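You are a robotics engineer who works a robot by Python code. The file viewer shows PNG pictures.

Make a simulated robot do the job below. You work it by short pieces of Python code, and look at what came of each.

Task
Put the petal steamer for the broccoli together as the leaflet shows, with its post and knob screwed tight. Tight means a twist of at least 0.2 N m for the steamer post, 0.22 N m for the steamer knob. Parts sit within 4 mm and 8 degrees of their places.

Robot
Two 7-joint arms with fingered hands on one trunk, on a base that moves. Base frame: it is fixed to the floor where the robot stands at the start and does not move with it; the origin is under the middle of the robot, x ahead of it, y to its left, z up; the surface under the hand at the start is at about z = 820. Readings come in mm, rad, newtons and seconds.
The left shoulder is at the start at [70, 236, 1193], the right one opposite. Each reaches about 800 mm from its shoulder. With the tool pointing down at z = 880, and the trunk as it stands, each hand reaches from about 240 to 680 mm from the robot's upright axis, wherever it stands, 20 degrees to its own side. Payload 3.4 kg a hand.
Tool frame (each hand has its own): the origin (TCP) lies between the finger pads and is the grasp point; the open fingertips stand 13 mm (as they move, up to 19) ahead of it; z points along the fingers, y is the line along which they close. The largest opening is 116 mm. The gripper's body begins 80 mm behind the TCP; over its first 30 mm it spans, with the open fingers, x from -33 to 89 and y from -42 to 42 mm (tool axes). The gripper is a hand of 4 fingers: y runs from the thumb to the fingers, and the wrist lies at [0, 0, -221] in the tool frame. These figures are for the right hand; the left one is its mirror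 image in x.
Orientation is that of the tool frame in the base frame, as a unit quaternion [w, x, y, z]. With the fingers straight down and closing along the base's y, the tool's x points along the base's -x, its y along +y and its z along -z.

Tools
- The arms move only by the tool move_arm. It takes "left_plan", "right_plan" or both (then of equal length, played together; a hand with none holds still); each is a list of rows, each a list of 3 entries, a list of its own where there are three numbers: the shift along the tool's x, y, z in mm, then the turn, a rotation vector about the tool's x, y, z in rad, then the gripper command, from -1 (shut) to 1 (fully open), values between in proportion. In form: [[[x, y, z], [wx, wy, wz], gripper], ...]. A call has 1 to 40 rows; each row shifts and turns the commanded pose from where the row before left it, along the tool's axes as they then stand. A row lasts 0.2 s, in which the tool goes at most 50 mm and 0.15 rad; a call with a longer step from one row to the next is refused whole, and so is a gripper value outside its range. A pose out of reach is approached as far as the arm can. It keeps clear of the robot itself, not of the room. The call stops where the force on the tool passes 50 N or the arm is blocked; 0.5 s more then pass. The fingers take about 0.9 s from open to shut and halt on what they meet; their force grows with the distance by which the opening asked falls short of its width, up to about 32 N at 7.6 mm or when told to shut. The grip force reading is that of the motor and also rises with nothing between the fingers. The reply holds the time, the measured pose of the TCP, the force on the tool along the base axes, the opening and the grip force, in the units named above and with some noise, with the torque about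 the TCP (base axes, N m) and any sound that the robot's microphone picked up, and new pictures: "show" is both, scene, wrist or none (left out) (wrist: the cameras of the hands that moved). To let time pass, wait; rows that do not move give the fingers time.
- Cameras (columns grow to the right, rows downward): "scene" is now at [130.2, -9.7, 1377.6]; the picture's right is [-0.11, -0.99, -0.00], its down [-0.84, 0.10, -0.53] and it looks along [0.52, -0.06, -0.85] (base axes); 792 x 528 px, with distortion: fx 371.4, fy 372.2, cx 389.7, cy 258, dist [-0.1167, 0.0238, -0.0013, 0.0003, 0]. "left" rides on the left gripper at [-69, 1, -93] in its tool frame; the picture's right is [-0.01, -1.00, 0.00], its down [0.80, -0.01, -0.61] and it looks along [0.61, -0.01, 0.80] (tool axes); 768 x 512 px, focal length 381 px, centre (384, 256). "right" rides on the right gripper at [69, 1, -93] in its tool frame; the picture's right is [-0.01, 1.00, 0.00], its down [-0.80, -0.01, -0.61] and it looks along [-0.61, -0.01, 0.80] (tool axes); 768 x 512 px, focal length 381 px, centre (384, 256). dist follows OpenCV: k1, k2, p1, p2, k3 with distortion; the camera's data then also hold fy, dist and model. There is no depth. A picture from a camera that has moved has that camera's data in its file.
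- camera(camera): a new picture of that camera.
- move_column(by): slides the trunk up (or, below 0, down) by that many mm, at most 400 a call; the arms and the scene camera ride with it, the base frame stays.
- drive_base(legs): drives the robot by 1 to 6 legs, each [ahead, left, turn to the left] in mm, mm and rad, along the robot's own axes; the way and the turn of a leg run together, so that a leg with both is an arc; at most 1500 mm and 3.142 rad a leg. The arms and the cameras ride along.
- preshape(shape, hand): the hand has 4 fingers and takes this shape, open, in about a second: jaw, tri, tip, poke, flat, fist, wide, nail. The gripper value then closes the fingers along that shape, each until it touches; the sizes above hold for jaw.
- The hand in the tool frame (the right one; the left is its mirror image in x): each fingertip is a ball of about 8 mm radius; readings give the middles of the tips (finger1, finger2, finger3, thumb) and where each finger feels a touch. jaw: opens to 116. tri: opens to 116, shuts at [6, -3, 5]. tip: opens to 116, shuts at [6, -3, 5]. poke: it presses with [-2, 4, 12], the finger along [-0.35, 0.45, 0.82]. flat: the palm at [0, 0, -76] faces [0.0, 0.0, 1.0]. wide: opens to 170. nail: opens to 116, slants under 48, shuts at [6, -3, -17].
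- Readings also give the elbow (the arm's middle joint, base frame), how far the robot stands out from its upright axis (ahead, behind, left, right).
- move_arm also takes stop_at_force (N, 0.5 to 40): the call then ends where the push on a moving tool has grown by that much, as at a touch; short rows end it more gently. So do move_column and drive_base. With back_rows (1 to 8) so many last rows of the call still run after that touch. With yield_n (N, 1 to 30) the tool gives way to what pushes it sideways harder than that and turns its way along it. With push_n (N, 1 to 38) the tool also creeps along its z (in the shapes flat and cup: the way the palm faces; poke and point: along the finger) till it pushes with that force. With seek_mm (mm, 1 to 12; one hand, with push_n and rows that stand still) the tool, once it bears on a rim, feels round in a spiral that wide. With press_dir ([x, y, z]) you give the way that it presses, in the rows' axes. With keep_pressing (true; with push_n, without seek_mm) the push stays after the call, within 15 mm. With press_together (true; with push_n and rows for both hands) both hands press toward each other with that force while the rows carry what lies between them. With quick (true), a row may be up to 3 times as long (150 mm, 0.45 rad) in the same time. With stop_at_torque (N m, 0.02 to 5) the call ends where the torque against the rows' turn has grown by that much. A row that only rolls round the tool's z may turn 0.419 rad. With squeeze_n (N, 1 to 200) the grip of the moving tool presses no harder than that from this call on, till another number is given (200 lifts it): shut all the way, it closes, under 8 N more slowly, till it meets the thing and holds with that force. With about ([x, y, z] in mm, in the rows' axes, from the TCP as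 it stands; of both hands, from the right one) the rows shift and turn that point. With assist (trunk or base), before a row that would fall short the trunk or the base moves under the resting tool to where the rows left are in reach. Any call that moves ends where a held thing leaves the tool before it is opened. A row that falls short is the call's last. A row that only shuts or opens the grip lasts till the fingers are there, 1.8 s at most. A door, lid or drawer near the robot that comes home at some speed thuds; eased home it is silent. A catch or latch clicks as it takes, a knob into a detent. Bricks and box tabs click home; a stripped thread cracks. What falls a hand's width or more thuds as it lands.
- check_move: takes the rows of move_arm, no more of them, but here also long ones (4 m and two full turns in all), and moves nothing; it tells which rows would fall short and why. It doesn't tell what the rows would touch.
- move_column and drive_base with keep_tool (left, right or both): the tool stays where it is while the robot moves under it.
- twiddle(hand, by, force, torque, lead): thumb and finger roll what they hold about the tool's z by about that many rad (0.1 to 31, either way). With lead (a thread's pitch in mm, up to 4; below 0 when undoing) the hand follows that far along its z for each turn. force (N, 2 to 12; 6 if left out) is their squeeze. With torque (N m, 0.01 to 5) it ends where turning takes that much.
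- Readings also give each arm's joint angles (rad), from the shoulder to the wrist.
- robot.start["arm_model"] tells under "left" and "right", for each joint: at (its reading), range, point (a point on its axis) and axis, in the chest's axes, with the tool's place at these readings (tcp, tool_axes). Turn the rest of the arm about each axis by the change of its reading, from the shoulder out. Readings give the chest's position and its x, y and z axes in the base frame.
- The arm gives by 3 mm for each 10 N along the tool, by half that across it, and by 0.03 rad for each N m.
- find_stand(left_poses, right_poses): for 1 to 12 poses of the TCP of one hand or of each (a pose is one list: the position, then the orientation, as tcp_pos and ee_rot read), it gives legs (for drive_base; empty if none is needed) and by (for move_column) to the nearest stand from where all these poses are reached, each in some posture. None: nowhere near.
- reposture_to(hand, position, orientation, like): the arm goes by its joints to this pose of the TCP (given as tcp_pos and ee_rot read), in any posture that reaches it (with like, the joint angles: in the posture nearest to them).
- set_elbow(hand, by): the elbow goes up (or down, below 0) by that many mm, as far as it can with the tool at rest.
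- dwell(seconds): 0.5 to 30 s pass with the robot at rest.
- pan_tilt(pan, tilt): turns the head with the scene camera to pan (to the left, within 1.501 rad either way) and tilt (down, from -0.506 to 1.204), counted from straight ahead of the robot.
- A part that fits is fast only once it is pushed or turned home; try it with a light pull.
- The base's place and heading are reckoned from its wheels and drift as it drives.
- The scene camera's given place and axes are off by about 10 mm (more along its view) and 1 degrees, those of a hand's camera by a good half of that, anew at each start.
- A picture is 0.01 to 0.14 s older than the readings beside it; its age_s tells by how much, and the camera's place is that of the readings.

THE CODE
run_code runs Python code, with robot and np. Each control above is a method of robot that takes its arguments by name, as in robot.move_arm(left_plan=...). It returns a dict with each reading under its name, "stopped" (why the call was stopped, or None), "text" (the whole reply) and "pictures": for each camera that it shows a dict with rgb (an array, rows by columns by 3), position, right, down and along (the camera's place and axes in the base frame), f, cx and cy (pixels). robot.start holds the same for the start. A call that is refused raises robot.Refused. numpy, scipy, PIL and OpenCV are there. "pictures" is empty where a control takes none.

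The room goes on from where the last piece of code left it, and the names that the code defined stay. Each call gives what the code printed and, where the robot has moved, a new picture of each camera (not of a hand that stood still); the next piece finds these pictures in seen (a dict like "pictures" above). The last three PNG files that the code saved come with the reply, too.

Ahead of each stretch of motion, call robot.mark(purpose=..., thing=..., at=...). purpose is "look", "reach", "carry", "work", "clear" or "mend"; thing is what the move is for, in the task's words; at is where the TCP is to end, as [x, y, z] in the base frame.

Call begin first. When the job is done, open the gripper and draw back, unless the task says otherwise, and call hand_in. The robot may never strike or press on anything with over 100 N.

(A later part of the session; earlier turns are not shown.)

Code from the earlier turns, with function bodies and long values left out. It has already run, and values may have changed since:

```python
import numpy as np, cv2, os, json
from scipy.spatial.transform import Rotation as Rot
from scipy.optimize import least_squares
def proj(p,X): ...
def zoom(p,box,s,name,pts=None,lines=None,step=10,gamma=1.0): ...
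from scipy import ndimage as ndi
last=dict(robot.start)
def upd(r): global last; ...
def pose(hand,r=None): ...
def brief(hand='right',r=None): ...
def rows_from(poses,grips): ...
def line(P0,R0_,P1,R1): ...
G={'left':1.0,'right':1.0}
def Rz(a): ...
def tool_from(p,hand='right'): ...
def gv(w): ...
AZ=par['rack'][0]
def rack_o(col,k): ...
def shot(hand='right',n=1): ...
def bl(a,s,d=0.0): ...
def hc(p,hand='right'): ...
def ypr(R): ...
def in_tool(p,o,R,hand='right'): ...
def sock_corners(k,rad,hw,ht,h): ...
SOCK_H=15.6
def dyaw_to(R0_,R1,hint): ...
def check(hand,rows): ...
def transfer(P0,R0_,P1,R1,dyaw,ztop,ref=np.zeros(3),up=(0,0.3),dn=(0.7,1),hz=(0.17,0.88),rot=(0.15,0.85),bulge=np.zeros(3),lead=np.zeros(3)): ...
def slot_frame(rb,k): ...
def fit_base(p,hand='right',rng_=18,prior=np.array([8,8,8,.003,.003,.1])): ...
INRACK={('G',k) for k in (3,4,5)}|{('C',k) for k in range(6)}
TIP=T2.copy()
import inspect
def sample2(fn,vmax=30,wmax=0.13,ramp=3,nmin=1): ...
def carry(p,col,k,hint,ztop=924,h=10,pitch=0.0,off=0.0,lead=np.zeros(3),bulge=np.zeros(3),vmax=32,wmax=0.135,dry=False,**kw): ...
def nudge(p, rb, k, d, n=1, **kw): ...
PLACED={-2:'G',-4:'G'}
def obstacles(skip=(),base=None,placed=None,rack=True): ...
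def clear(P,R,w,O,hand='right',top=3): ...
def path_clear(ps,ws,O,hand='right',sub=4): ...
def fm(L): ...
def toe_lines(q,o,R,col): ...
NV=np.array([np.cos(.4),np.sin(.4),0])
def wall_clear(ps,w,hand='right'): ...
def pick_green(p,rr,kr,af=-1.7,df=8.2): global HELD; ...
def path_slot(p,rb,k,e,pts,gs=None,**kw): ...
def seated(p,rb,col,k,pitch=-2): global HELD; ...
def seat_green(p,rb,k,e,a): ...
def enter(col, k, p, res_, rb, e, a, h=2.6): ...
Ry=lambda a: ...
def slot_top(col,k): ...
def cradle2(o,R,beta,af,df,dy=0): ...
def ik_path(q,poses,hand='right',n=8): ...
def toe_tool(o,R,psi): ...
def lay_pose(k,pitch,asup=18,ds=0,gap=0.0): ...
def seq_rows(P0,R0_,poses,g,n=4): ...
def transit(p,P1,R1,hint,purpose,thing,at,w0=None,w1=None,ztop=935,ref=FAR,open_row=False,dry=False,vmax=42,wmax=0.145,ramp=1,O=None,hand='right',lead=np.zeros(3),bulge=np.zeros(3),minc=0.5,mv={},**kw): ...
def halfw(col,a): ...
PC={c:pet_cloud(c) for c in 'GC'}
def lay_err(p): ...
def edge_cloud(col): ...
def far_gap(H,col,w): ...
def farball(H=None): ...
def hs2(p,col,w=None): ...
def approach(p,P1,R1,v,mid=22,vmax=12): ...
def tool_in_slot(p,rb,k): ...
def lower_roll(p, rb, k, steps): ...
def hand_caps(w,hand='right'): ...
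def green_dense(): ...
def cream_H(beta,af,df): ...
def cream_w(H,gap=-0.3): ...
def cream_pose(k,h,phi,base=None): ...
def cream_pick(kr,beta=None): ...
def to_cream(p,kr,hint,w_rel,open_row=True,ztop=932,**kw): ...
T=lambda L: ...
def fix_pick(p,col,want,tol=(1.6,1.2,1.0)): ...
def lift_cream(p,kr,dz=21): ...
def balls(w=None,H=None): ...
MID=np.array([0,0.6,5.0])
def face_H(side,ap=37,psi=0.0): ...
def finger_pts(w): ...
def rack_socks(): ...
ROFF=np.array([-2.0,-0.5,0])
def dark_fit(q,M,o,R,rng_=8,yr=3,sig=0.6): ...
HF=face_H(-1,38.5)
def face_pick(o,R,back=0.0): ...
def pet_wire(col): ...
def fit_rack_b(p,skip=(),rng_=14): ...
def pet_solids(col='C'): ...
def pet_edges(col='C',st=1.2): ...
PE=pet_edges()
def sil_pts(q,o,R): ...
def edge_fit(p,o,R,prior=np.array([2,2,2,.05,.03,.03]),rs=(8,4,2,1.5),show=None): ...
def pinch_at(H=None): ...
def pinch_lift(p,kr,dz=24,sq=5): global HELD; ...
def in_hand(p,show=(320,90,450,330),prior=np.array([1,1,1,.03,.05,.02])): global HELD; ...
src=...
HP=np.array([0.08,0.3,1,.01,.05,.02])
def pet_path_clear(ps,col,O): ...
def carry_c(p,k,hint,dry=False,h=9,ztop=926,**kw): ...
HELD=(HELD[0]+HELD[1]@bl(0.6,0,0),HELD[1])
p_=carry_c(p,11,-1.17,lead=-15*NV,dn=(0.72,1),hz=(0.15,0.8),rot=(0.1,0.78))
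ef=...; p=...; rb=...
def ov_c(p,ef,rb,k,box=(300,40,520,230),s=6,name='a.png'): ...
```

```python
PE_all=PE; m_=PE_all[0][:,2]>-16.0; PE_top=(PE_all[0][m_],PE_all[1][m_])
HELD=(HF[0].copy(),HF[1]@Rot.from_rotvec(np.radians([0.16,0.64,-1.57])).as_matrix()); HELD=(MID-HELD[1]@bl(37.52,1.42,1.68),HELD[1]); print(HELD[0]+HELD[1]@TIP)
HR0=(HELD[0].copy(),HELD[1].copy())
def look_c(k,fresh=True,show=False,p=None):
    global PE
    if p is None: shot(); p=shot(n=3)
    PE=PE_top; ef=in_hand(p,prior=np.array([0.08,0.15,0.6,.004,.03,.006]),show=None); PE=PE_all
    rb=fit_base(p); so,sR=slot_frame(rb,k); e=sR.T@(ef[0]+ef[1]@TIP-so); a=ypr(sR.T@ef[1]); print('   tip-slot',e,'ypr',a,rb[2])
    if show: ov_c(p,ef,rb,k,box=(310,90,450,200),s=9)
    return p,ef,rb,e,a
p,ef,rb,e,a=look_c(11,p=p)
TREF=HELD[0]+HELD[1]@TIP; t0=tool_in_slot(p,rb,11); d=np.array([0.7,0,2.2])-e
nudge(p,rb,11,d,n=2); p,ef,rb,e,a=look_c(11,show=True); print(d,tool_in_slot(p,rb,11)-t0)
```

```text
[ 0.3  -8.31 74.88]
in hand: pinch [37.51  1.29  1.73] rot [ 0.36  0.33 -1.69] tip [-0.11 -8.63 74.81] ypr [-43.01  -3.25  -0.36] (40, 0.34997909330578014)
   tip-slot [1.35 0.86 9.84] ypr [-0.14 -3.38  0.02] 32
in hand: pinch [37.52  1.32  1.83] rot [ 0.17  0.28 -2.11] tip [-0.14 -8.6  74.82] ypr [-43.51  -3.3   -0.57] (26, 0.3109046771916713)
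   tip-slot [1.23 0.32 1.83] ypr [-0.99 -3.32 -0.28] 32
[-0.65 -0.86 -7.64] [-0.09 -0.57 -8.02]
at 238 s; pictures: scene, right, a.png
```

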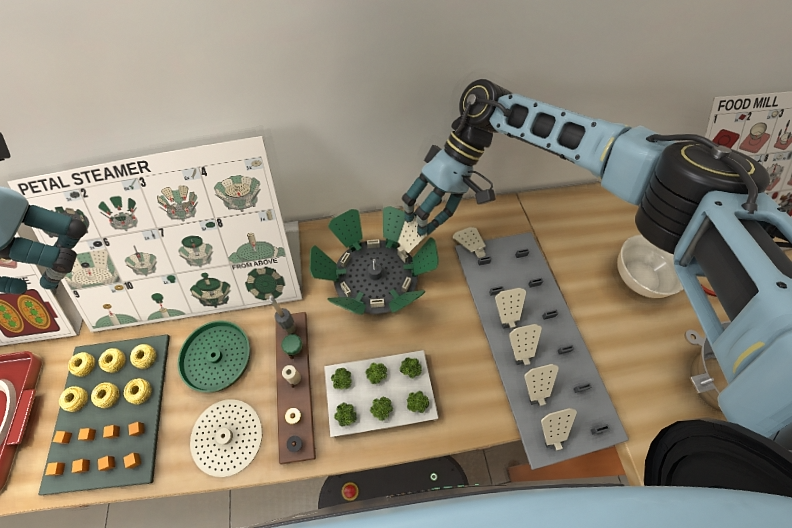

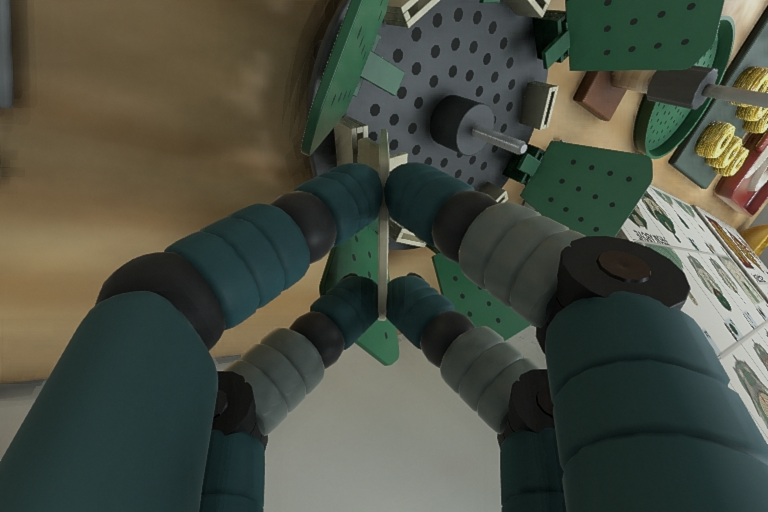

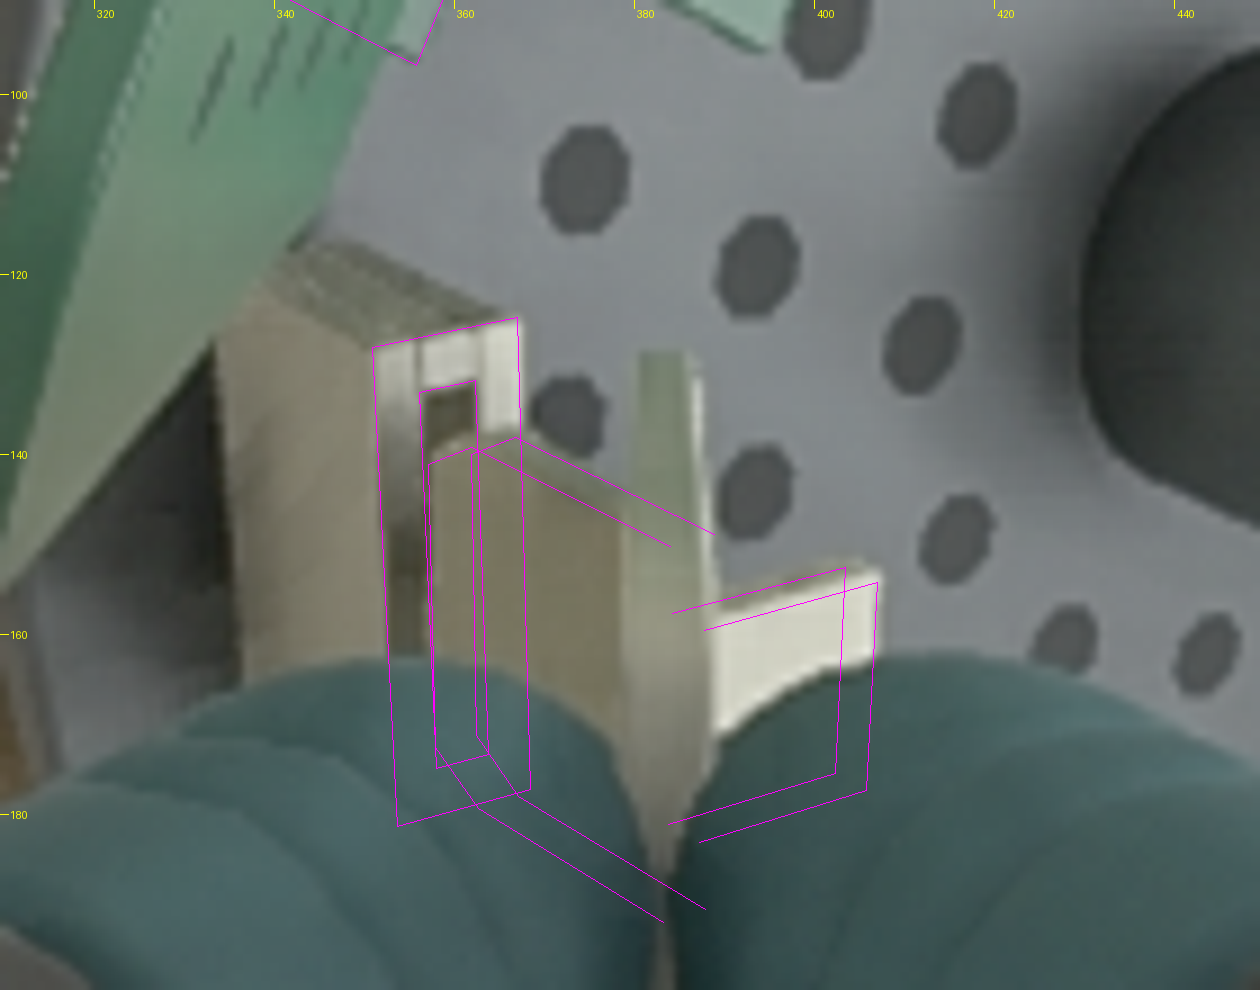

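```python
_look_c=look_c
def look_c(k,show=False,p=None):
    global HELD
    HELD=(HR0[0].copy(),HR0[1].copy()); return _look_c(k,show=show,p=p)
p,ef,rb,e,a=look_c(11,p=p)
path_slot(p,rb,11,e,[(0.35,0,0.6),(-0.1,0,-0.8),(-0.1,0,-2.4),(-0.1,0,-4.2)]); brief()
p,ef,rb,e,a=look_c(11,show=True); print(rb[0],ypr(rb[1]))
```

```text
in hand: pinch [37.52  1.39  1.82] rot [ 0.18  0.26 -2.05] tip [-0.05 -8.63 74.82] ypr [-43.44  -3.32  -0.56] (25, 0.34189701913556203)
   tip-slot [1.26 0.23 1.82] ypr [-0.93 -3.34 -0.28] 32
t 239.4 stop None P [700.5, -101.7, 922.9] F [0.2, -0.1, -0.4] T [0.06, -0.02, -0.02] open 0.1 gf 5.1
   q [1.272, 0.511, -1.559, 0.995, -1.119, 1.346, 1.471] chest [168.4, -189.7, 1262.6] ['right_touch: [[18.5, 2.0, 2.5], [-17.3, 0.7, 3.7], [-19.8, -1.3, 4.1], [17.6, -0.6, 4.6]]']
in hand: pinch [37.52  1.42  1.76] rot [ 0.13  0.1  -1.62] tip [ 0.31 -8.89 74.79] ypr [-43.03  -3.45  -0.5 ] (40, 0.11504275292305623)
   tip-slot [-0.   -1.01 -3.28] ypr [-0.52 -3.52 -0.29] 31
[628.45 -36.37 842.35] [-12.52   0.16  -0.15]
at 239 s; pictures: scene, right, a.png
```

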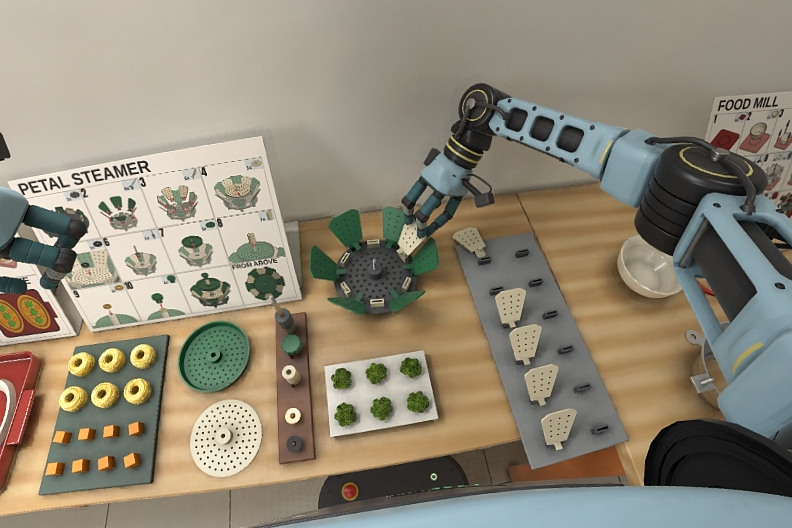

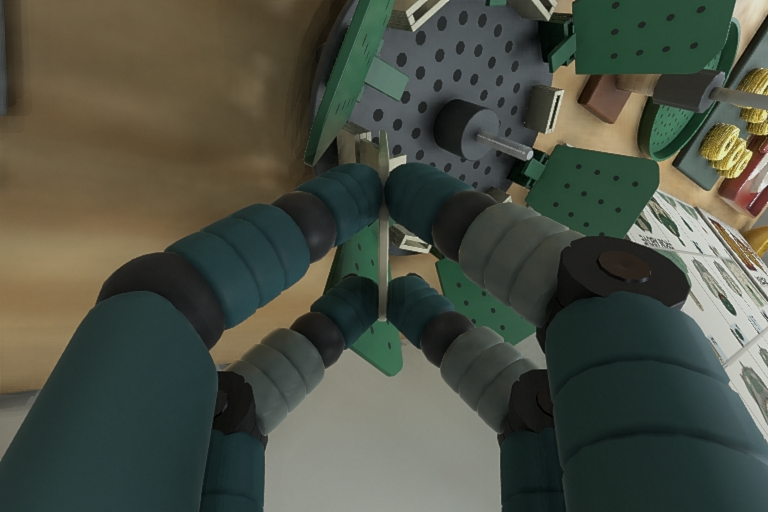

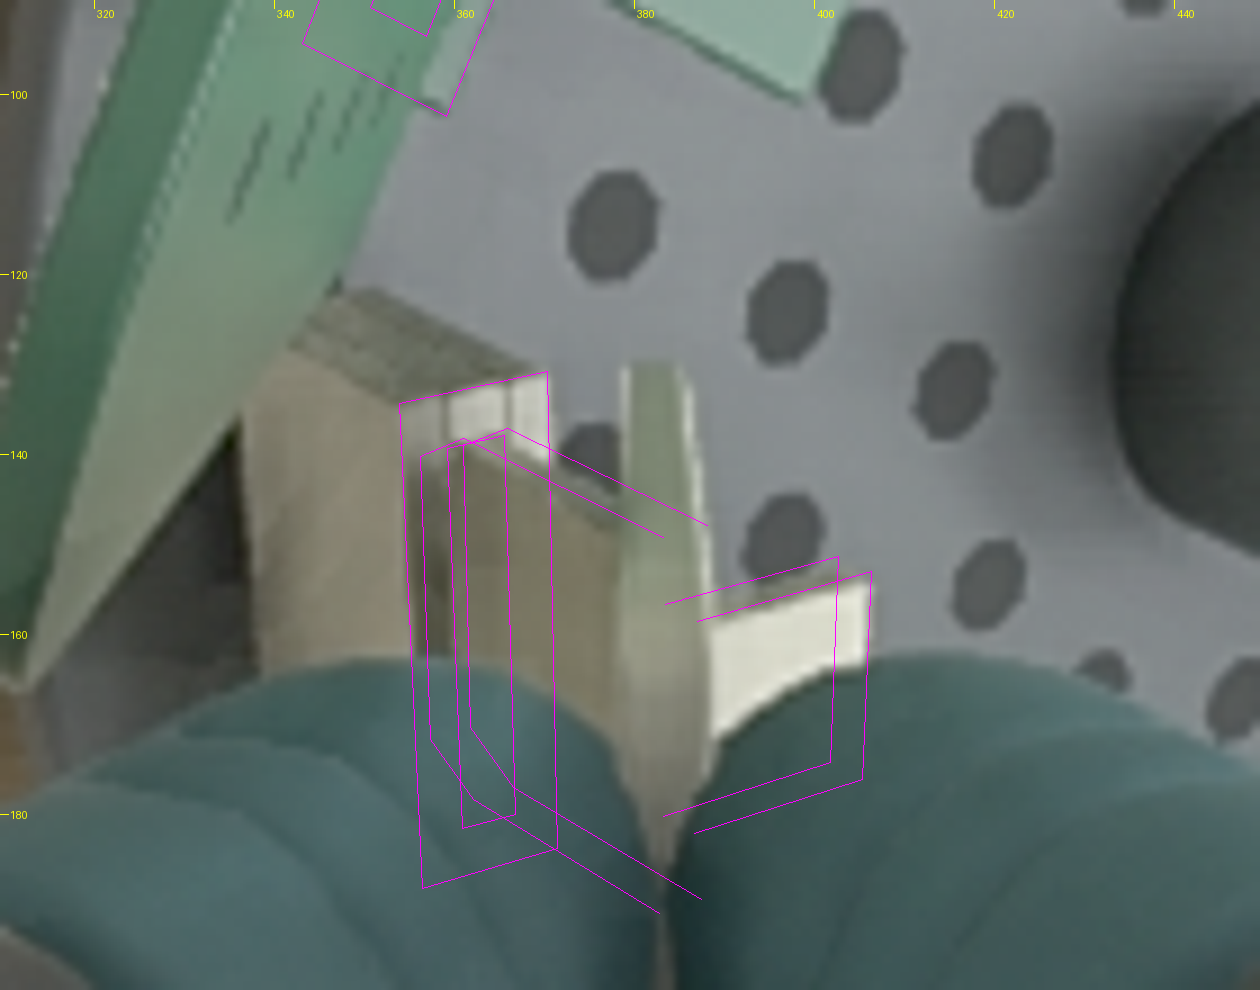

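```python
robot.mark(purpose="work",thing="cream petal",at=(pose('right')[0]-[0,0,5]).round(1).tolist())
path_slot(p,rb,11,e,[(e[0],-0.3,-5.8),(e[0],-0.3,-8.0)]); brief()
p,ef,rb,e,a=look_c(11); P,R=tool_from(p); OO=obstacles(base=[rb[0],np.radians(ypr(rb[1])[0])]); print(fm(clear(P,R,0,OO)),fm(clear(P-3*R[:,2],R,10,OO)),rb[0])
```

```text
t 240.4 stop None P [700.2, -100.9, 917.9] F [0.5, 0.1, -0.1] T [0.0, -0.03, 0.0] open 0.1 gf 4.6
   q [1.265, 0.503, -1.559, 0.981, -1.121, 1.342, 1.464] chest [168.3, -189.7, 1262.6] ['right_touch: [[19.5, 2.3, 3.6], [-17.3, 0.8, 3.2], [-19.1, -1.2, 5.1], [18.0, -0.9, 5.1]]']
in hand: pinch [37.48  1.33  1.91] rot [ 1.53 -0.84 -1.5 ] tip [-1.2  -9.9  74.57] ypr [-42.86  -4.41   0.86] (43, 0.2033569282240178)
   tip-slot [ 0.18  1.36 -8.69] ypr [-0.41 -4.45  1.08] 30
[(-1.4, 'P0', 'f3.tip'), (1.1, 'P-2', 'th.tip'), (49.4, 'sock', 'f3.nail')] [(-3.0, 'P0', 'f3.tip'), (0.1, 'P-2', 'th.tip'), (52.5, 'sock', 'f3.nail')] [627.25 -36.69 843.84]
at 240 s; pictures: scene, right
```

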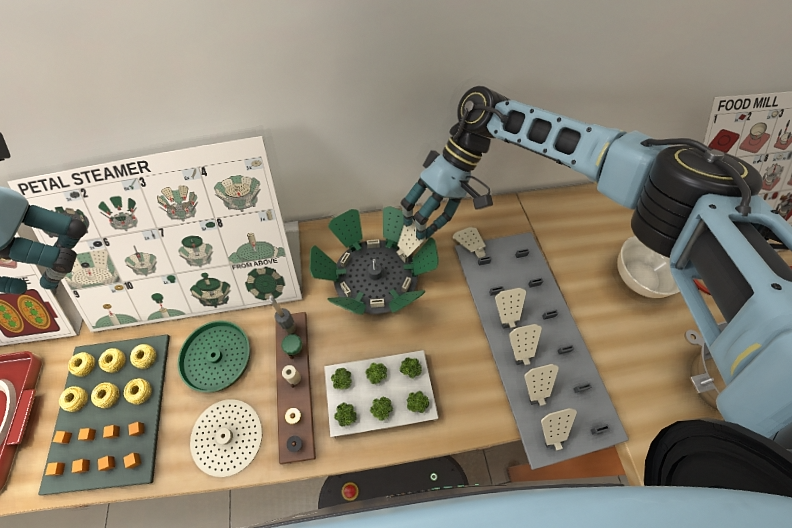

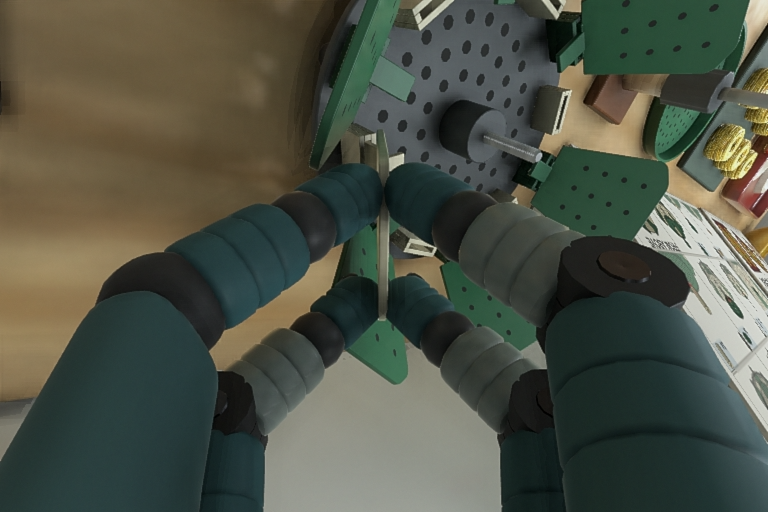

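```python
def release_c():
    robot.mark(purpose="clear",thing="cream petal",at=(pose('right')[0]-6*pose('right')[1][:,2]).round(1).tolist())
    G['right']=gv(13)
    upd(robot.move_arm(right_plan=[[[0,0.6,-0.3],[0,0,0],gv(6)],[[0,0.6,-2.5],[0,0,0],gv(9.5)],[[0,0.4,-3.0],[0,0,0],gv(13)]])); brief(); shot(); return shot(n=3)
def seat_c(p,k,show=(320,90,450,330)):
    global PE
    rb=fit_base(p); so,sR=slot_frame(rb,k); best=None; PE=PE_top
    for h in (-15.6,-12.5,-9):
        for ph in (0,-2,2):
            Rp=sR@Ry(np.radians(ph)); o=so+sR@np.array([0,0,h])-Rp@TIP
            try: ef=edge_fit(p,o,Rp,prior=np.array([1.5,0.5,1.5,.01,.03,.01]),rs=(3,2,1.5))
            except Exception: continue
            if best is None or ef[2]/(ef[3]+0.2)>best[2]/(best[3]+0.2): best=ef
    PE=PE_all; ef=best; e=sR.T@(ef[0]+ef[1]@TIP-so); print('seat',e,ypr(sR.T@ef[1]),ef[2:],rb[0],ypr(rb[1]))
    q=hc(p); o=so+sR@np.array([0,0,-15.6])-sR@TIP
    if show: zoom(p,show,6,'a.png',lines=[proj(q,o+W_@sR.T) for W_ in pet_wire('C')[:4]],gamma=0.7,step=20)
    return ef,rb,e
p=release_c(); ef,rb,e=seat_c(p,11)
```

```text
t 242.1 stop None P [703.2, -100.2, 923.6] F [0.6, 0.2, 0.2] T [-0.01, 0.01, -0.04] open 15.0 gf 0.2
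   q [1.276, 0.511, -1.557, 0.99, -1.119, 1.351, 1.47] chest [168.2, -189.7, 1262.6] []
seat [  0.09  -0.03 -15.56] [ 1.01 -3.89 -2.63] (53, 0.12742474795539943) [631.27 -38.17 843.62] [-12.27   0.29  -0.19]
at 242 s; pictures: scene, right, a.png
```

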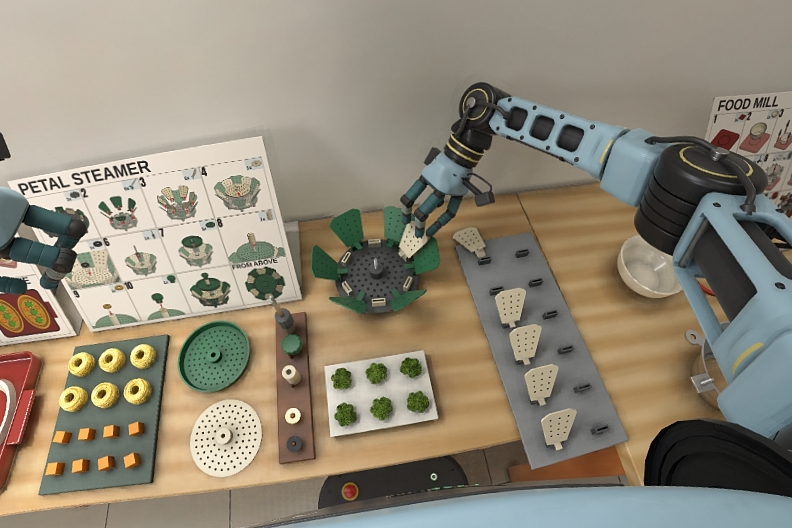

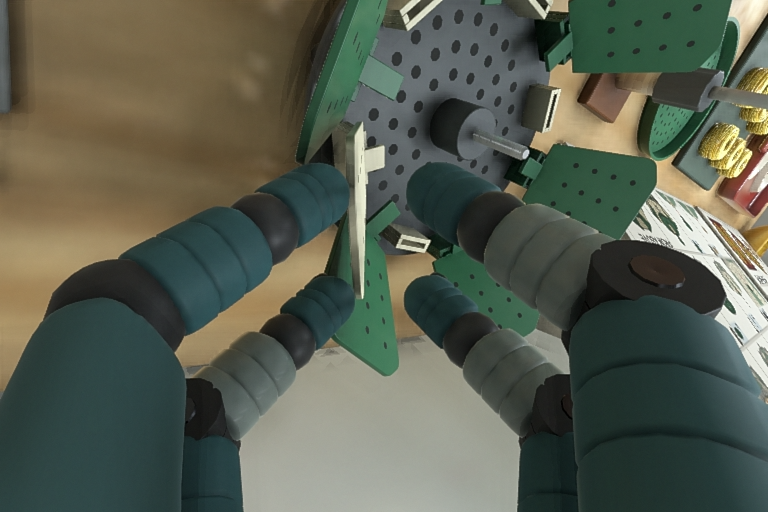

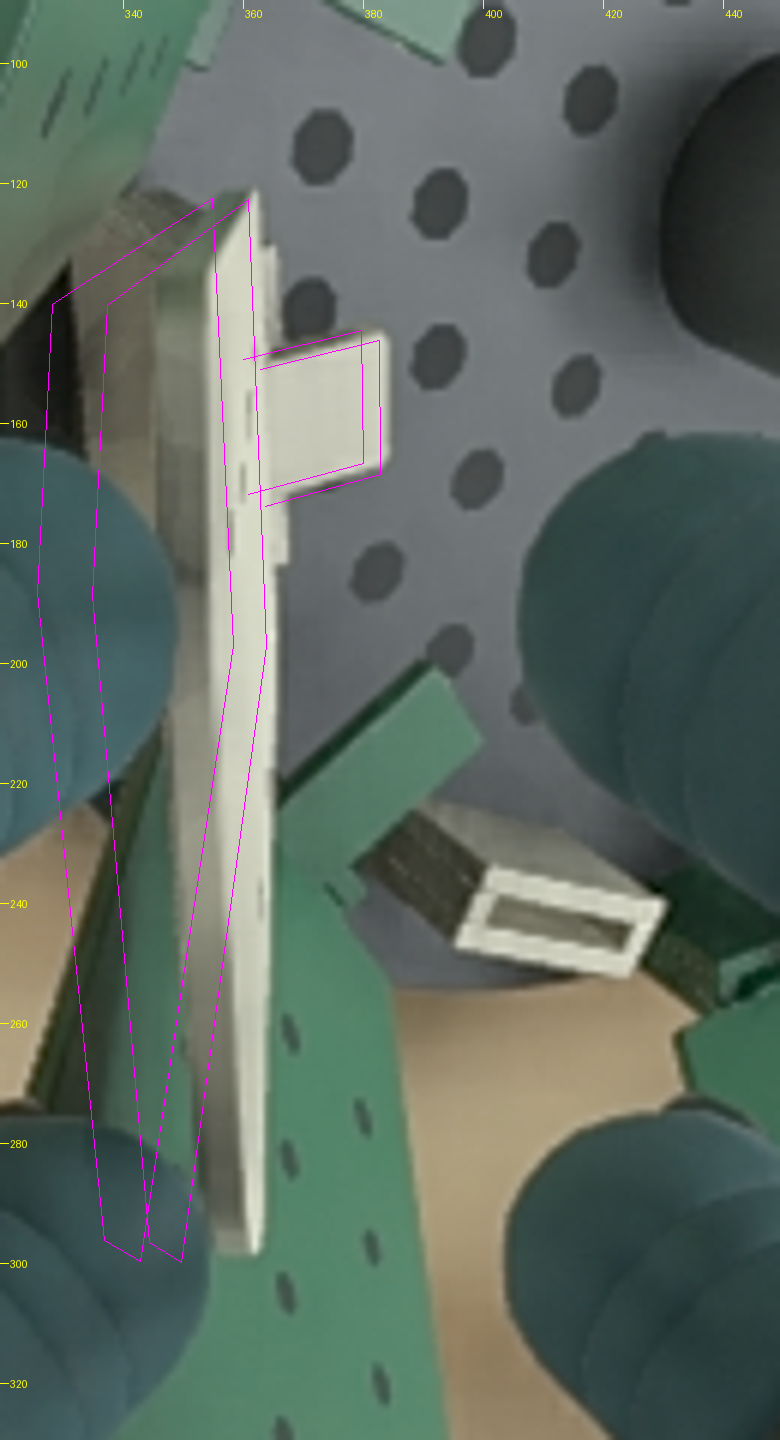

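```python
PLACED[11]='C'; BASE=[np.r_[rb[0][:2]+[0.3,0.7],842.6],np.radians(ypr(rb[1])[0])]
def to_next_c(p,kr,hint,back=(4,11,21),dry=False,w1=17,lead=np.zeros(3),bulge=np.zeros(3),**kw):
    P0,R0_=tool_from(p); pre=[(P0,R0_)]+[(P0-d*R0_[:,2]+[0,0,0.25*d],R0_) for d in back]
    P1,R1=face_pick(rack_o('C',kr)+ROFF,Rz(AZ)); Ph=P1-19*R1[:,2]+[0,0,2]
    fn=transfer(pre[-1][0],R0_,Ph,R1,dyaw_to(R0_,R1,hint),948,MID,lead=lead,bulge=bulge,**{**dict(up=(0,0.2),dn=(0.75,1),hz=(0.05,0.9),rot=(0.05,0.88)),**kw})
    ps=pre+sample2(fn,vmax=42,wmax=0.145,ramp=1)[1:]; w0=(G['right']+1)*58; n=len(ps)-1; ws=[w0]*5+[w1]*(n-5)
    rows=rows_from(ps,[gv(w) for w in ws]); pc=fm(path_clear(ps[3:],ws[3:],obstacles(),sub=2)); wc=wall_clear(ps,w1); print(n,'rows',pc,'wall',wc); t=check('right',rows)
    if dry or 'fall short' in t or wc<8 or pc[0][0]<2: print(t); return None
    robot.mark(purpose="reach",thing="cream petal",at=P1.round(1).tolist()); G['right']=gv(w1)
    upd(robot.move_arm(right_plan=rows)); brief(); shot(); return shot(n=3)
def locate_c(p,kr):
    rk=fit_rack_b(p,skip=(('C',kr),)) if kr>=2 else None
    o=rack_o('C',kr)+ROFF; R=Rz(AZ)
    if rk is not None: o=rk[0]+rk[1]@Rz(AZ).T@(rack_o('C',kr)-rack_o('C',2)); R=Rz(np.radians(ypr(rk[1])[0])); print('rack',o-rack_o('C',kr),rk[2:])
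    return o,R
ROFF=np.array([1.0,0,-0.5])
p_=to_next_c(p,3,1.17,lead=-10*NV)
if p_ is not None:
    p=p_; o,R=locate_c(p,3); ef=edge_fit(p,o,R,prior=np.array([.7,1,2,.005,.01,.01]),show=(310,90,440,290)); print(ef[0]-o,ypr(ef[1]),ef[2:],pinch_at(in_tool(p,*ef[:2])))
```

```text
13 rows [(11.3, 'C3', 'f3.tip', 10.0), (18.6, 'P11', 'f3.nail', 0.0), (20.1, 'P0', 'f3.nail', 0.0), (20.4, 'P-2', 'th.nail', 0.5), (55.6, 'C2', 'f1.nail', 10.0)] wall 13.3
t 245.3 stop None P [629.9, -273.6, 912.0] F [-0.3, -0.1, 0.1] T [0.0, 0.0, 0.02] open 16.4 gf 0.0
   q [1.292, 0.761, -1.684, 1.393, -1.381, 1.728, 0.595] chest [168.2, -190.0, 1262.6] []
rack [ 2.1  -1.93  0.16] (29, np.float64(0.08523252212333302))
[-0.92 -0.29 -0.31] [23.79 -0.11  0.11] (83, 0.23745966562638057) [58.6  0.8 -2. ]
at 245 s; pictures: scene, right, a.png
```

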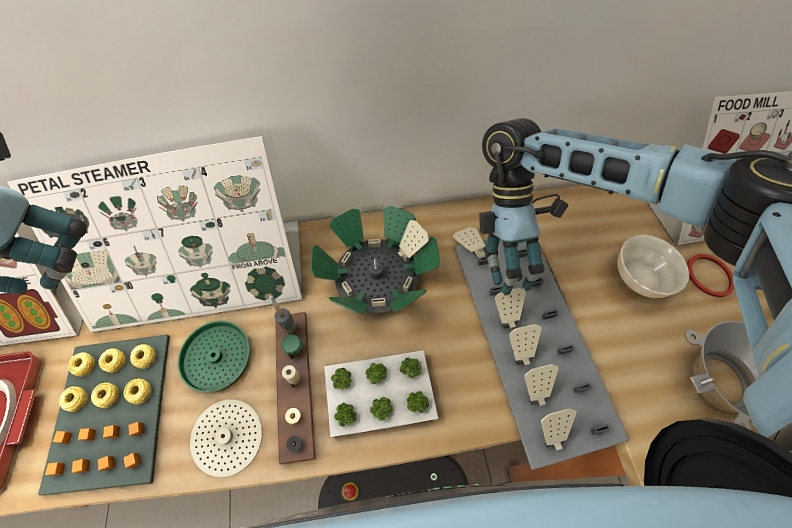

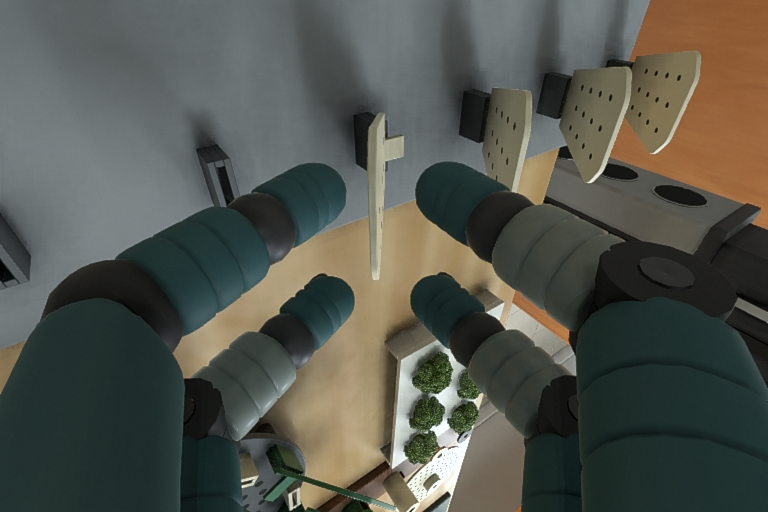

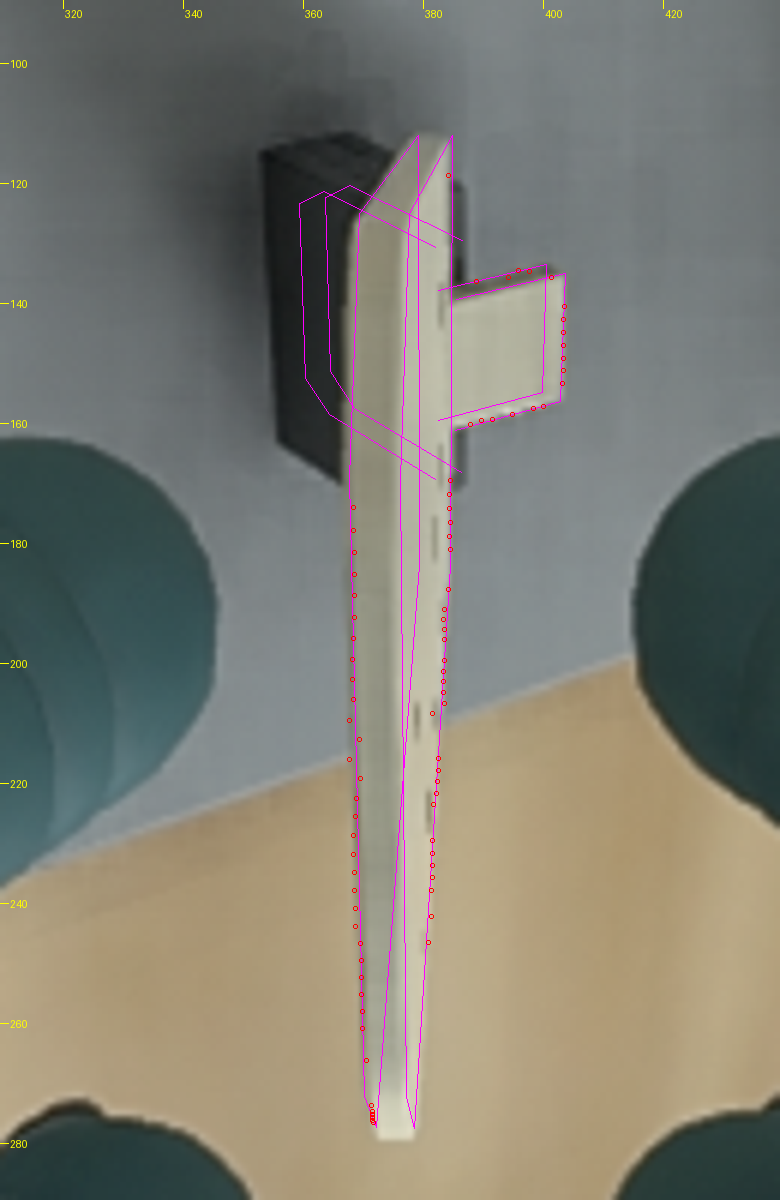

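```python
def ends_fix(p,o,R):
    # shift the petal along its blade and sideways so that both ends of its edge-on strip match the picture
    q=hc(p); im=cv2.GaussianBlur(np.asarray(p['rgb'],np.float32),(0,0),0.5); Wm=(pet_wire('C')[0]+pet_wire('C')[1])/2
    def ends(x):
        uv=proj(q,o+R@bl(x[0],x[1],0)+Wm@R.T); return uv[uv[:,1].argmin()],uv[uv[:,1].argmax()]+[0,1.85]
    m=[]
    for u,v in ends([0,0]):
        ts=np.arange(-6,6.01,0.25); V=np.stack([np.mean([ndi.map_coordinates(im[...,c],[v+ts,np.full(len(ts),u+du)],order=1) for du in (-1,0,1)],0) for c in range(3)],-1)
        g_=np.linalg.norm(V[4:]-V[:-4],axis=1); w_=np.clip(g_-0.6*g_.max(),0,None); m.append(v+(w_*ts[2:-2]).sum()/w_.sum())
    x=least_squares(lambda x:np.array([e_[1] for e_ in ends(x)])-m,[0,0]).x; print('   ends fix',x); return o+R@bl(x[0],x[1],0),R
def pick_c(p,kr,o,R):
    global HELD,HR0
    P1,R1=face_pick(o,R); p=approach(p,P1,R1,-R1[:,2],mid=13,vmax=8)
    ef=edge_fit(p,*[x for x in (tool_from(p)[0]+tool_from(p)[1]@(R1.T@(o-P1)),tool_from(p)[1]@R1.T@R)],prior=np.array([.5,1.5,2,.005,.01,.01])); ef=ends_fix(p,*ef[:2]); HELD=in_tool(p,*ef[:2]); pa=pinch_at(); print('pinch a,s,d',pa)
    if not(35.5<pa[0]<41 and abs(pa[1])<3 and -4.5<pa[2]<2): print('off'); return p,False
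    P0,R0_=tool_from(p); robot.mark(purpose="carry",thing="cream petal",at=(P0+[0,0,24]).round(1).tolist()); G['right']=-1.0
    ps=sample2(line(P0,R0_,P0+[0,0,24],R0_),vmax=8,ramp=1)
    upd(robot.move_arm(right_plan=[[[0,0,0],[0,0,0],-1.0]]*2+rows_from(ps,[-1.0]*len(ps)),squeeze_n=5)); brief(); shot(); p=shot(n=3); INRACK.discard(('C',kr))
    Rh=HF[1]@Rot.from_rotvec(np.radians([0.1,0.6,-1.5])).as_matrix(); HELD=(MID-Rh@bl(pa[0]-0.5,pa[1],1.7),Rh)
    ef=in_hand(p,prior=HP,show=None); HELD=in_tool(p,*ends_fix(p,*ef[:2])); ef=in_hand(p,prior=HP); HR0=(HELD[0].copy(),HELD[1].copy()); return p,True
o_,R_=ends_fix(p,*ef[:2]); p,ok=pick_c(p,3,o_,Rz(np.radians(ypr(R)[0])))
if ok: carry_c(p,9,-2.22,dry=True,dn=(0.75,1),hz=(0.15,0.82),rot=(0.08,0.8))
```

```text
ends fix [-1.24  1.13]
t 246.7 stop None P [615.6, -278.0, 893.1] F [-0.6, 0.0, 0.6] T [-0.05, -0.01, 0.01] open 16.4 gf 0.0
   q [1.255, 0.773, -1.698, 1.428, -1.398, 1.686, 0.621] chest [168.0, -190.1, 1262.6] []
   ends fix [ 1.19 -0.16]
pinch a,s,d [35.27  2.71 -2.76]
off
at 247 s; pictures: scene, right
```

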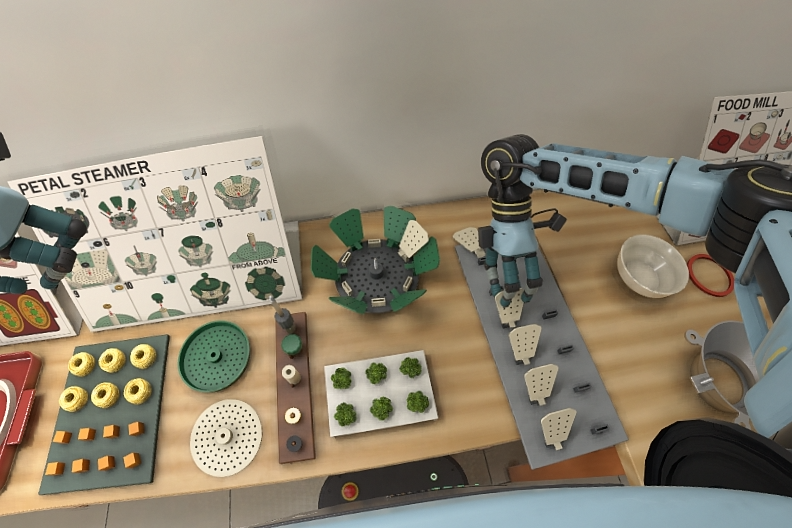

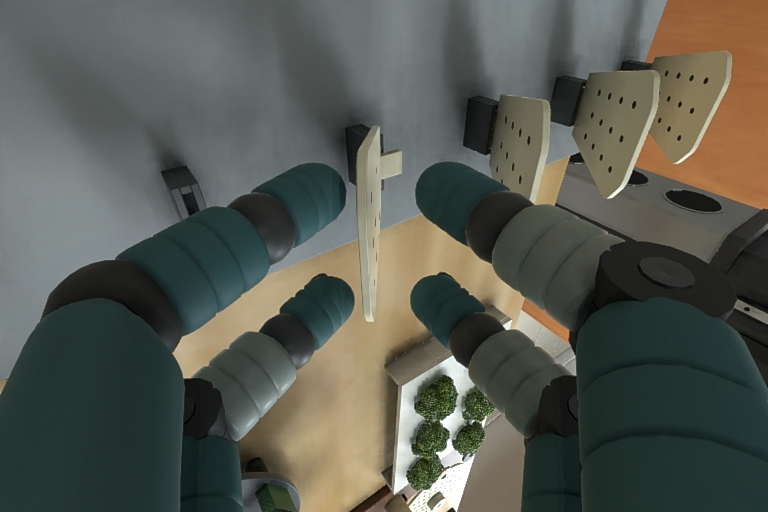

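```python
def grab_c(p,kr):
    global HELD,HR0
    pa=pinch_at(); d=np.array([38.3,0.4,-1.0])-pa; rows=[]
    if np.abs(d).max()>1.3: rows=[[(HELD[1]@bl(*d)).tolist(),[0,0,0],G['right']]]; pa=pa+d
    P0,R0_=tool_from(p); robot.mark(purpose="carry",thing="cream petal",at=(P0+[0,0,24]).round(1).tolist()); G['right']=-1.0
    ps=sample2(line(P0,R0_,P0+[0,0,24],R0_),vmax=8,ramp=1)
    upd(robot.move_arm(right_plan=rows+[[[0,0,0],[0,0,0],-1.0]]*2+rows_from(ps,[-1.0]*len(ps)),squeeze_n=5)); brief(); shot(); p=shot(n=3); INRACK.discard(('C',kr))
    Rh=HF[1]@Rot.from_rotvec(np.radians([0.1,0.6,-1.5])).as_matrix(); HELD=(MID-Rh@bl(pa[0]-0.5,pa[1],1.7),Rh)
    ef=in_hand(p,prior=HP,show=None); HELD=in_tool(p,*ends_fix(p,*ef[:2])); ef=in_hand(p,prior=HP); HR0=(HELD[0].copy(),HELD[1].copy()); return p
def pick_c(p,kr,o,R):
    global HELD
    P1,R1=face_pick(o,R); p=approach(p,P1,R1,-R1[:,2],mid=13,vmax=8); P,Rt=tool_from(p)
    ef=edge_fit(p,P+Rt@(R1.T@(o-P1)),Rt@R1.T@R,prior=np.array([.5,1.5,2,.005,.01,.01])); ef=ends_fix(p,*ef[:2]); HELD=in_tool(p,*ef[:2]); pa=pinch_at(); print('pinch a,s,d',pa)
    if not(33<pa[0]<44 and abs(pa[1])<5 and -6<pa[2]<5): print('off'); return p,False
    return grab_c(p,kr),True
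p=grab_c(p,3); carry_c(p,9,-2.22,dry=True,dn=(0.75,1),hz=(0.15,0.82),rot=(0.08,0.8))
```

```text
t 249.0 stop None P [619.2, -279.6, 919.2] F [0.4, 0.8, -0.6] T [0.01, 0.03, 0.0] open 0.0 gf 4.7
   q [1.297, 0.806, -1.677, 1.471, -1.379, 1.735, 0.639] chest [168.0, -190.2, 1262.6] ['right_touch: [[18.5, 1.8, 4.6], [-18.0, 1.3, 4.0], [-18.8, -1.9, 3.8], [17.7, 0.2, 4.6]]']
in hand: pinch [37.72 -0.28  1.52] rot [-1.89 -0.92 -2.13] tip [  0.51 -10.38  74.79] ypr [22.29 -3.6  -2.02] (77, 0.21082317729117298)
   ends fix [-0.21 -0.35]
in hand: pinch [37.86 -0.29  1.48] rot [-1.83 -0.83 -2.17] tip [  0.42 -10.32  74.94] ypr [22.24 -3.51 -1.96] (79, 0.23837129406039217)
20 rows
right hand would fall short: row 17 (row 17: joint 7 at its end (1 is at the shoulder); short by 5.0 mm and 0.035 rad; another posture of the arm reaches the last pose; with assist the robot looks for a place from which the rows are in reach)
right fingertips at the last pose, as now bent (base frame): [[594.0, -119.0, 934.0], [632.0, -126.0, 935.0], [630.0, -139.0, 927.0], [593.0, -131.0, 927.0]]
[(13.0, 'P-4', 'th.tip', 20.0), (14.2, 'P-2', 'f3.tip', 20.0), (51.9, 'C2', 'f1.nail', 0.0), (53.9, 'P11', 'f2.nail', 20.0), (65.9, 'sock', 'th.nail', 20.0)] [(9.1, 'sock', 20), (14.5, 'P-2', 20), (14.5, 'P-4', 20), (19.3, 'C2', 1.3)] wall 95.5
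right hand would fall short: row 17 (row 17: joint 7 at its end (1 is at the shoulder); short by 5.0 mm and 0.035 rad; another posture of the arm reaches the last pose; with assist the robot looks for a place from which the rows are in reach)
right fingertips at the last pose, as now bent (base frame): [[594.0, -119.0, 916.0], [632.0, -126.0, 917.0], [630.0, -139.0, 909.0], [593.0, -131.0, 909.0]]
at 249 s; pictures: scene, right, a.png
```

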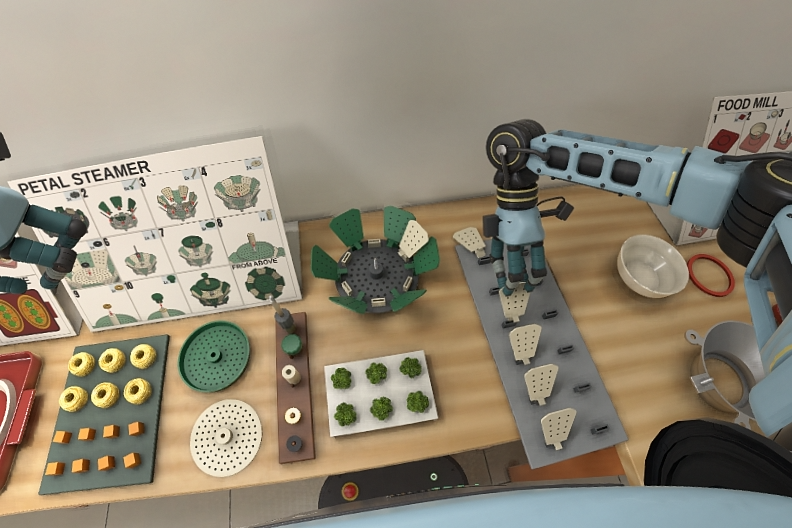

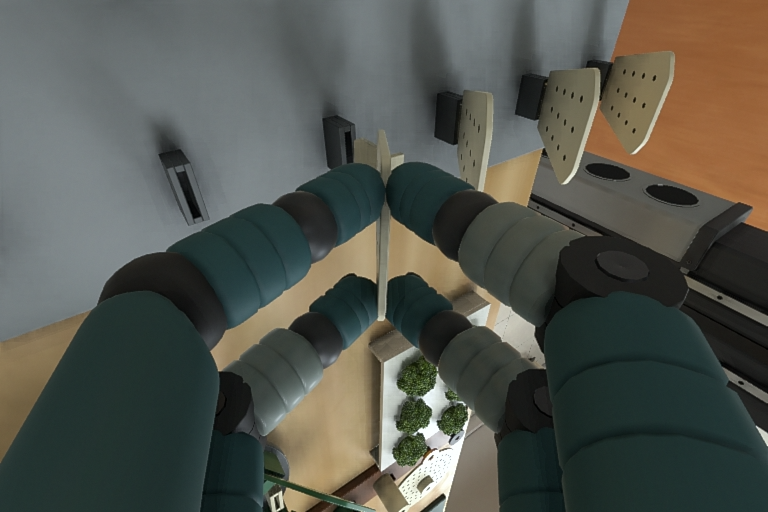

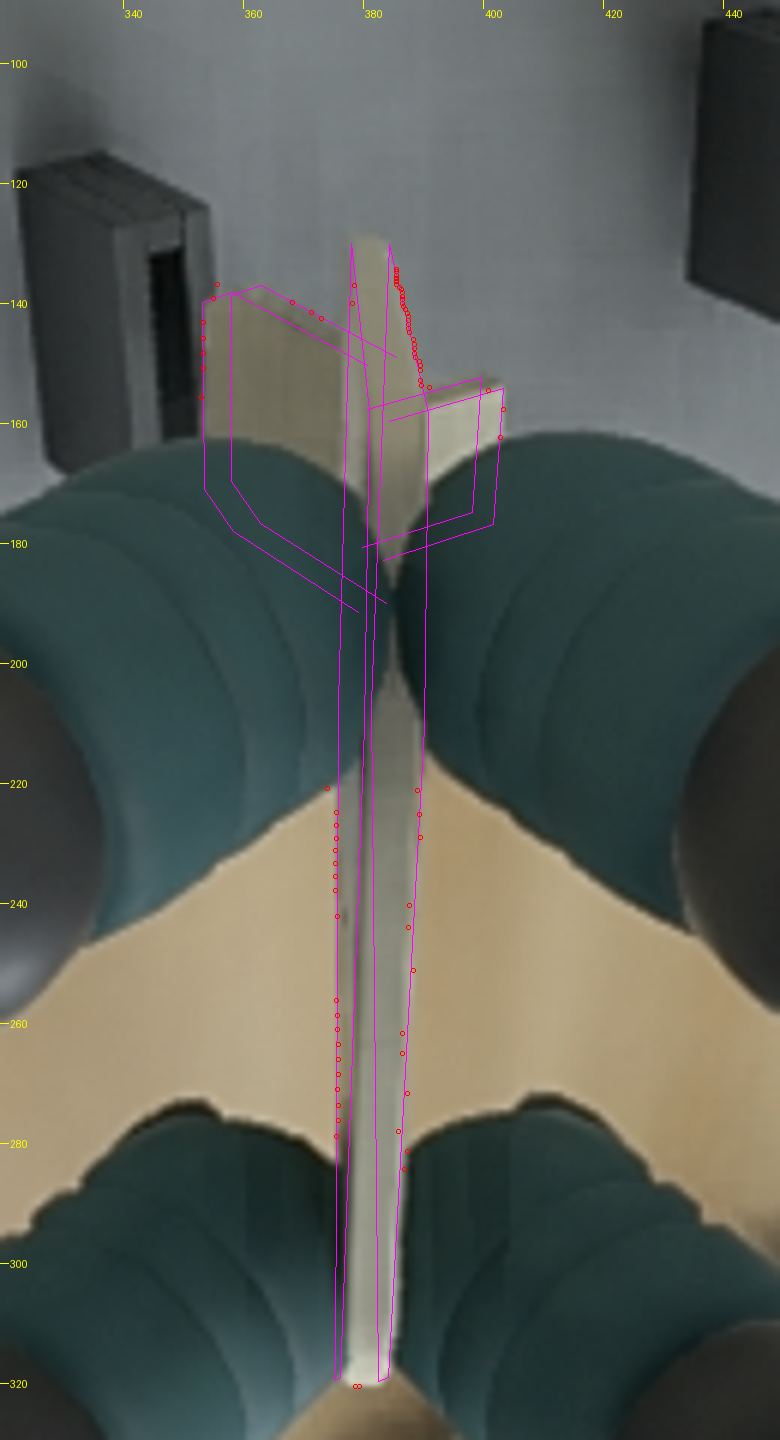

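```python
import io,contextlib
def quiet(f,*a,**k):
    b=io.StringIO()
    with contextlib.redirect_stdout(b): r=f(*a,**k)
    return r,b.getvalue()
VAR=[dict(dn=(0.75,1),hz=(0.15,0.82),rot=(0.08,0.86)),dict(dn=(0.75,1),hz=(0.15,0.82),rot=(0.08,0.92)),dict(dn=(0.72,1),hz=(0.1,0.7),rot=(0.08,0.85)),dict(dn=(0.72,1),hz=(0.15,0.8),rot=(0.08,0.85),bulge=-30*NV)]
for v in VAR:
    _,t=quiet(carry_c,p,9,-2.22,dry=True,**v); L=t.split('\n'); print(v,'\n   ',L[1][:110],'\n   ',L[3][:260])
```

```text
{'dn': (0.75, 1), 'hz': (0.15, 0.82), 'rot': (0.08, 0.86)} 
    every row is in reach 
    [(13.0, 'P-4', 'th.tip', 20.0), (14.2, 'P-2', 'f3.tip', 20.0), (51.9, 'C2', 'f1.nail', 0.0), (53.9, 'P11', 'f2.nail', 20.0), (65.9, 'sock', 'th.nail', 20.0)] [(9.1, 'sock', 20), (14.5, 'P-2', 20), (14.5, 'P-4', 20), (19.3, 'C2', 1.7)] wall 94.2
{'dn': (0.75, 1), 'hz': (0.15, 0.82), 'rot': (0.08, 0.92)} 
    right hand would fall short: row 18 (row 18: joint 7 at its end (1 is at the shoulder); short by 17.0 mm and 0 
    [(13.0, 'P-4', 'th.tip', 20.0), (14.2, 'P-2', 'f3.tip', 20.0), (51.9, 'C2', 'f1.nail', 0.0), (53.9, 'P11', 'f2.nail', 20.0), (65.9, 'sock', 'th.nail', 20.0)] [(9.1, 'sock', 20), (14.5, 'P-2', 20), (14.5, 'P-4', 20), (19.2, 'C2', 1.7)] wall 91.9
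{'dn': (0.72, 1), 'hz': (0.1, 0.7), 'rot': (0.08, 0.85)} 
    every row is in reach 
    [(13.0, 'P-4', 'th.tip', 20.0), (14.2, 'P-2', 'f3.tip', 20.0), (51.9, 'C2', 'f1.nail', 0.0), (53.9, 'P11', 'f2.nail', 20.0), (65.9, 'sock', 'th.nail', 20.0)] [(9.1, 'sock', 20), (14.5, 'P-2', 20), (14.5, 'P-4', 20), (19.3, 'C2', 1.7)] wall 82.4
{'dn': (0.72, 1), 'hz': (0.15, 0.8), 'rot': (0.08, 0.85), 'bulge': array([-27.63, -11.68,  -0.  ])} 
    every row is in reach 
    [(13.0, 'P-4', 'th.tip', 20.0), (14.2, 'P-2', 'f3.tip', 20.0), (51.9, 'C2', 'f1.nail', 0.0), (53.9, 'P11', 'f2.nail', 20.0), (65.9, 'sock', 'th.nail', 20.0)] [(9.1, 'sock', 20), (14.5, 'P-2', 20), (14.5, 'P-4', 20), (19.3, 'C2', 1.7)] wall 96.2
at 249 s; pictures: scene
```

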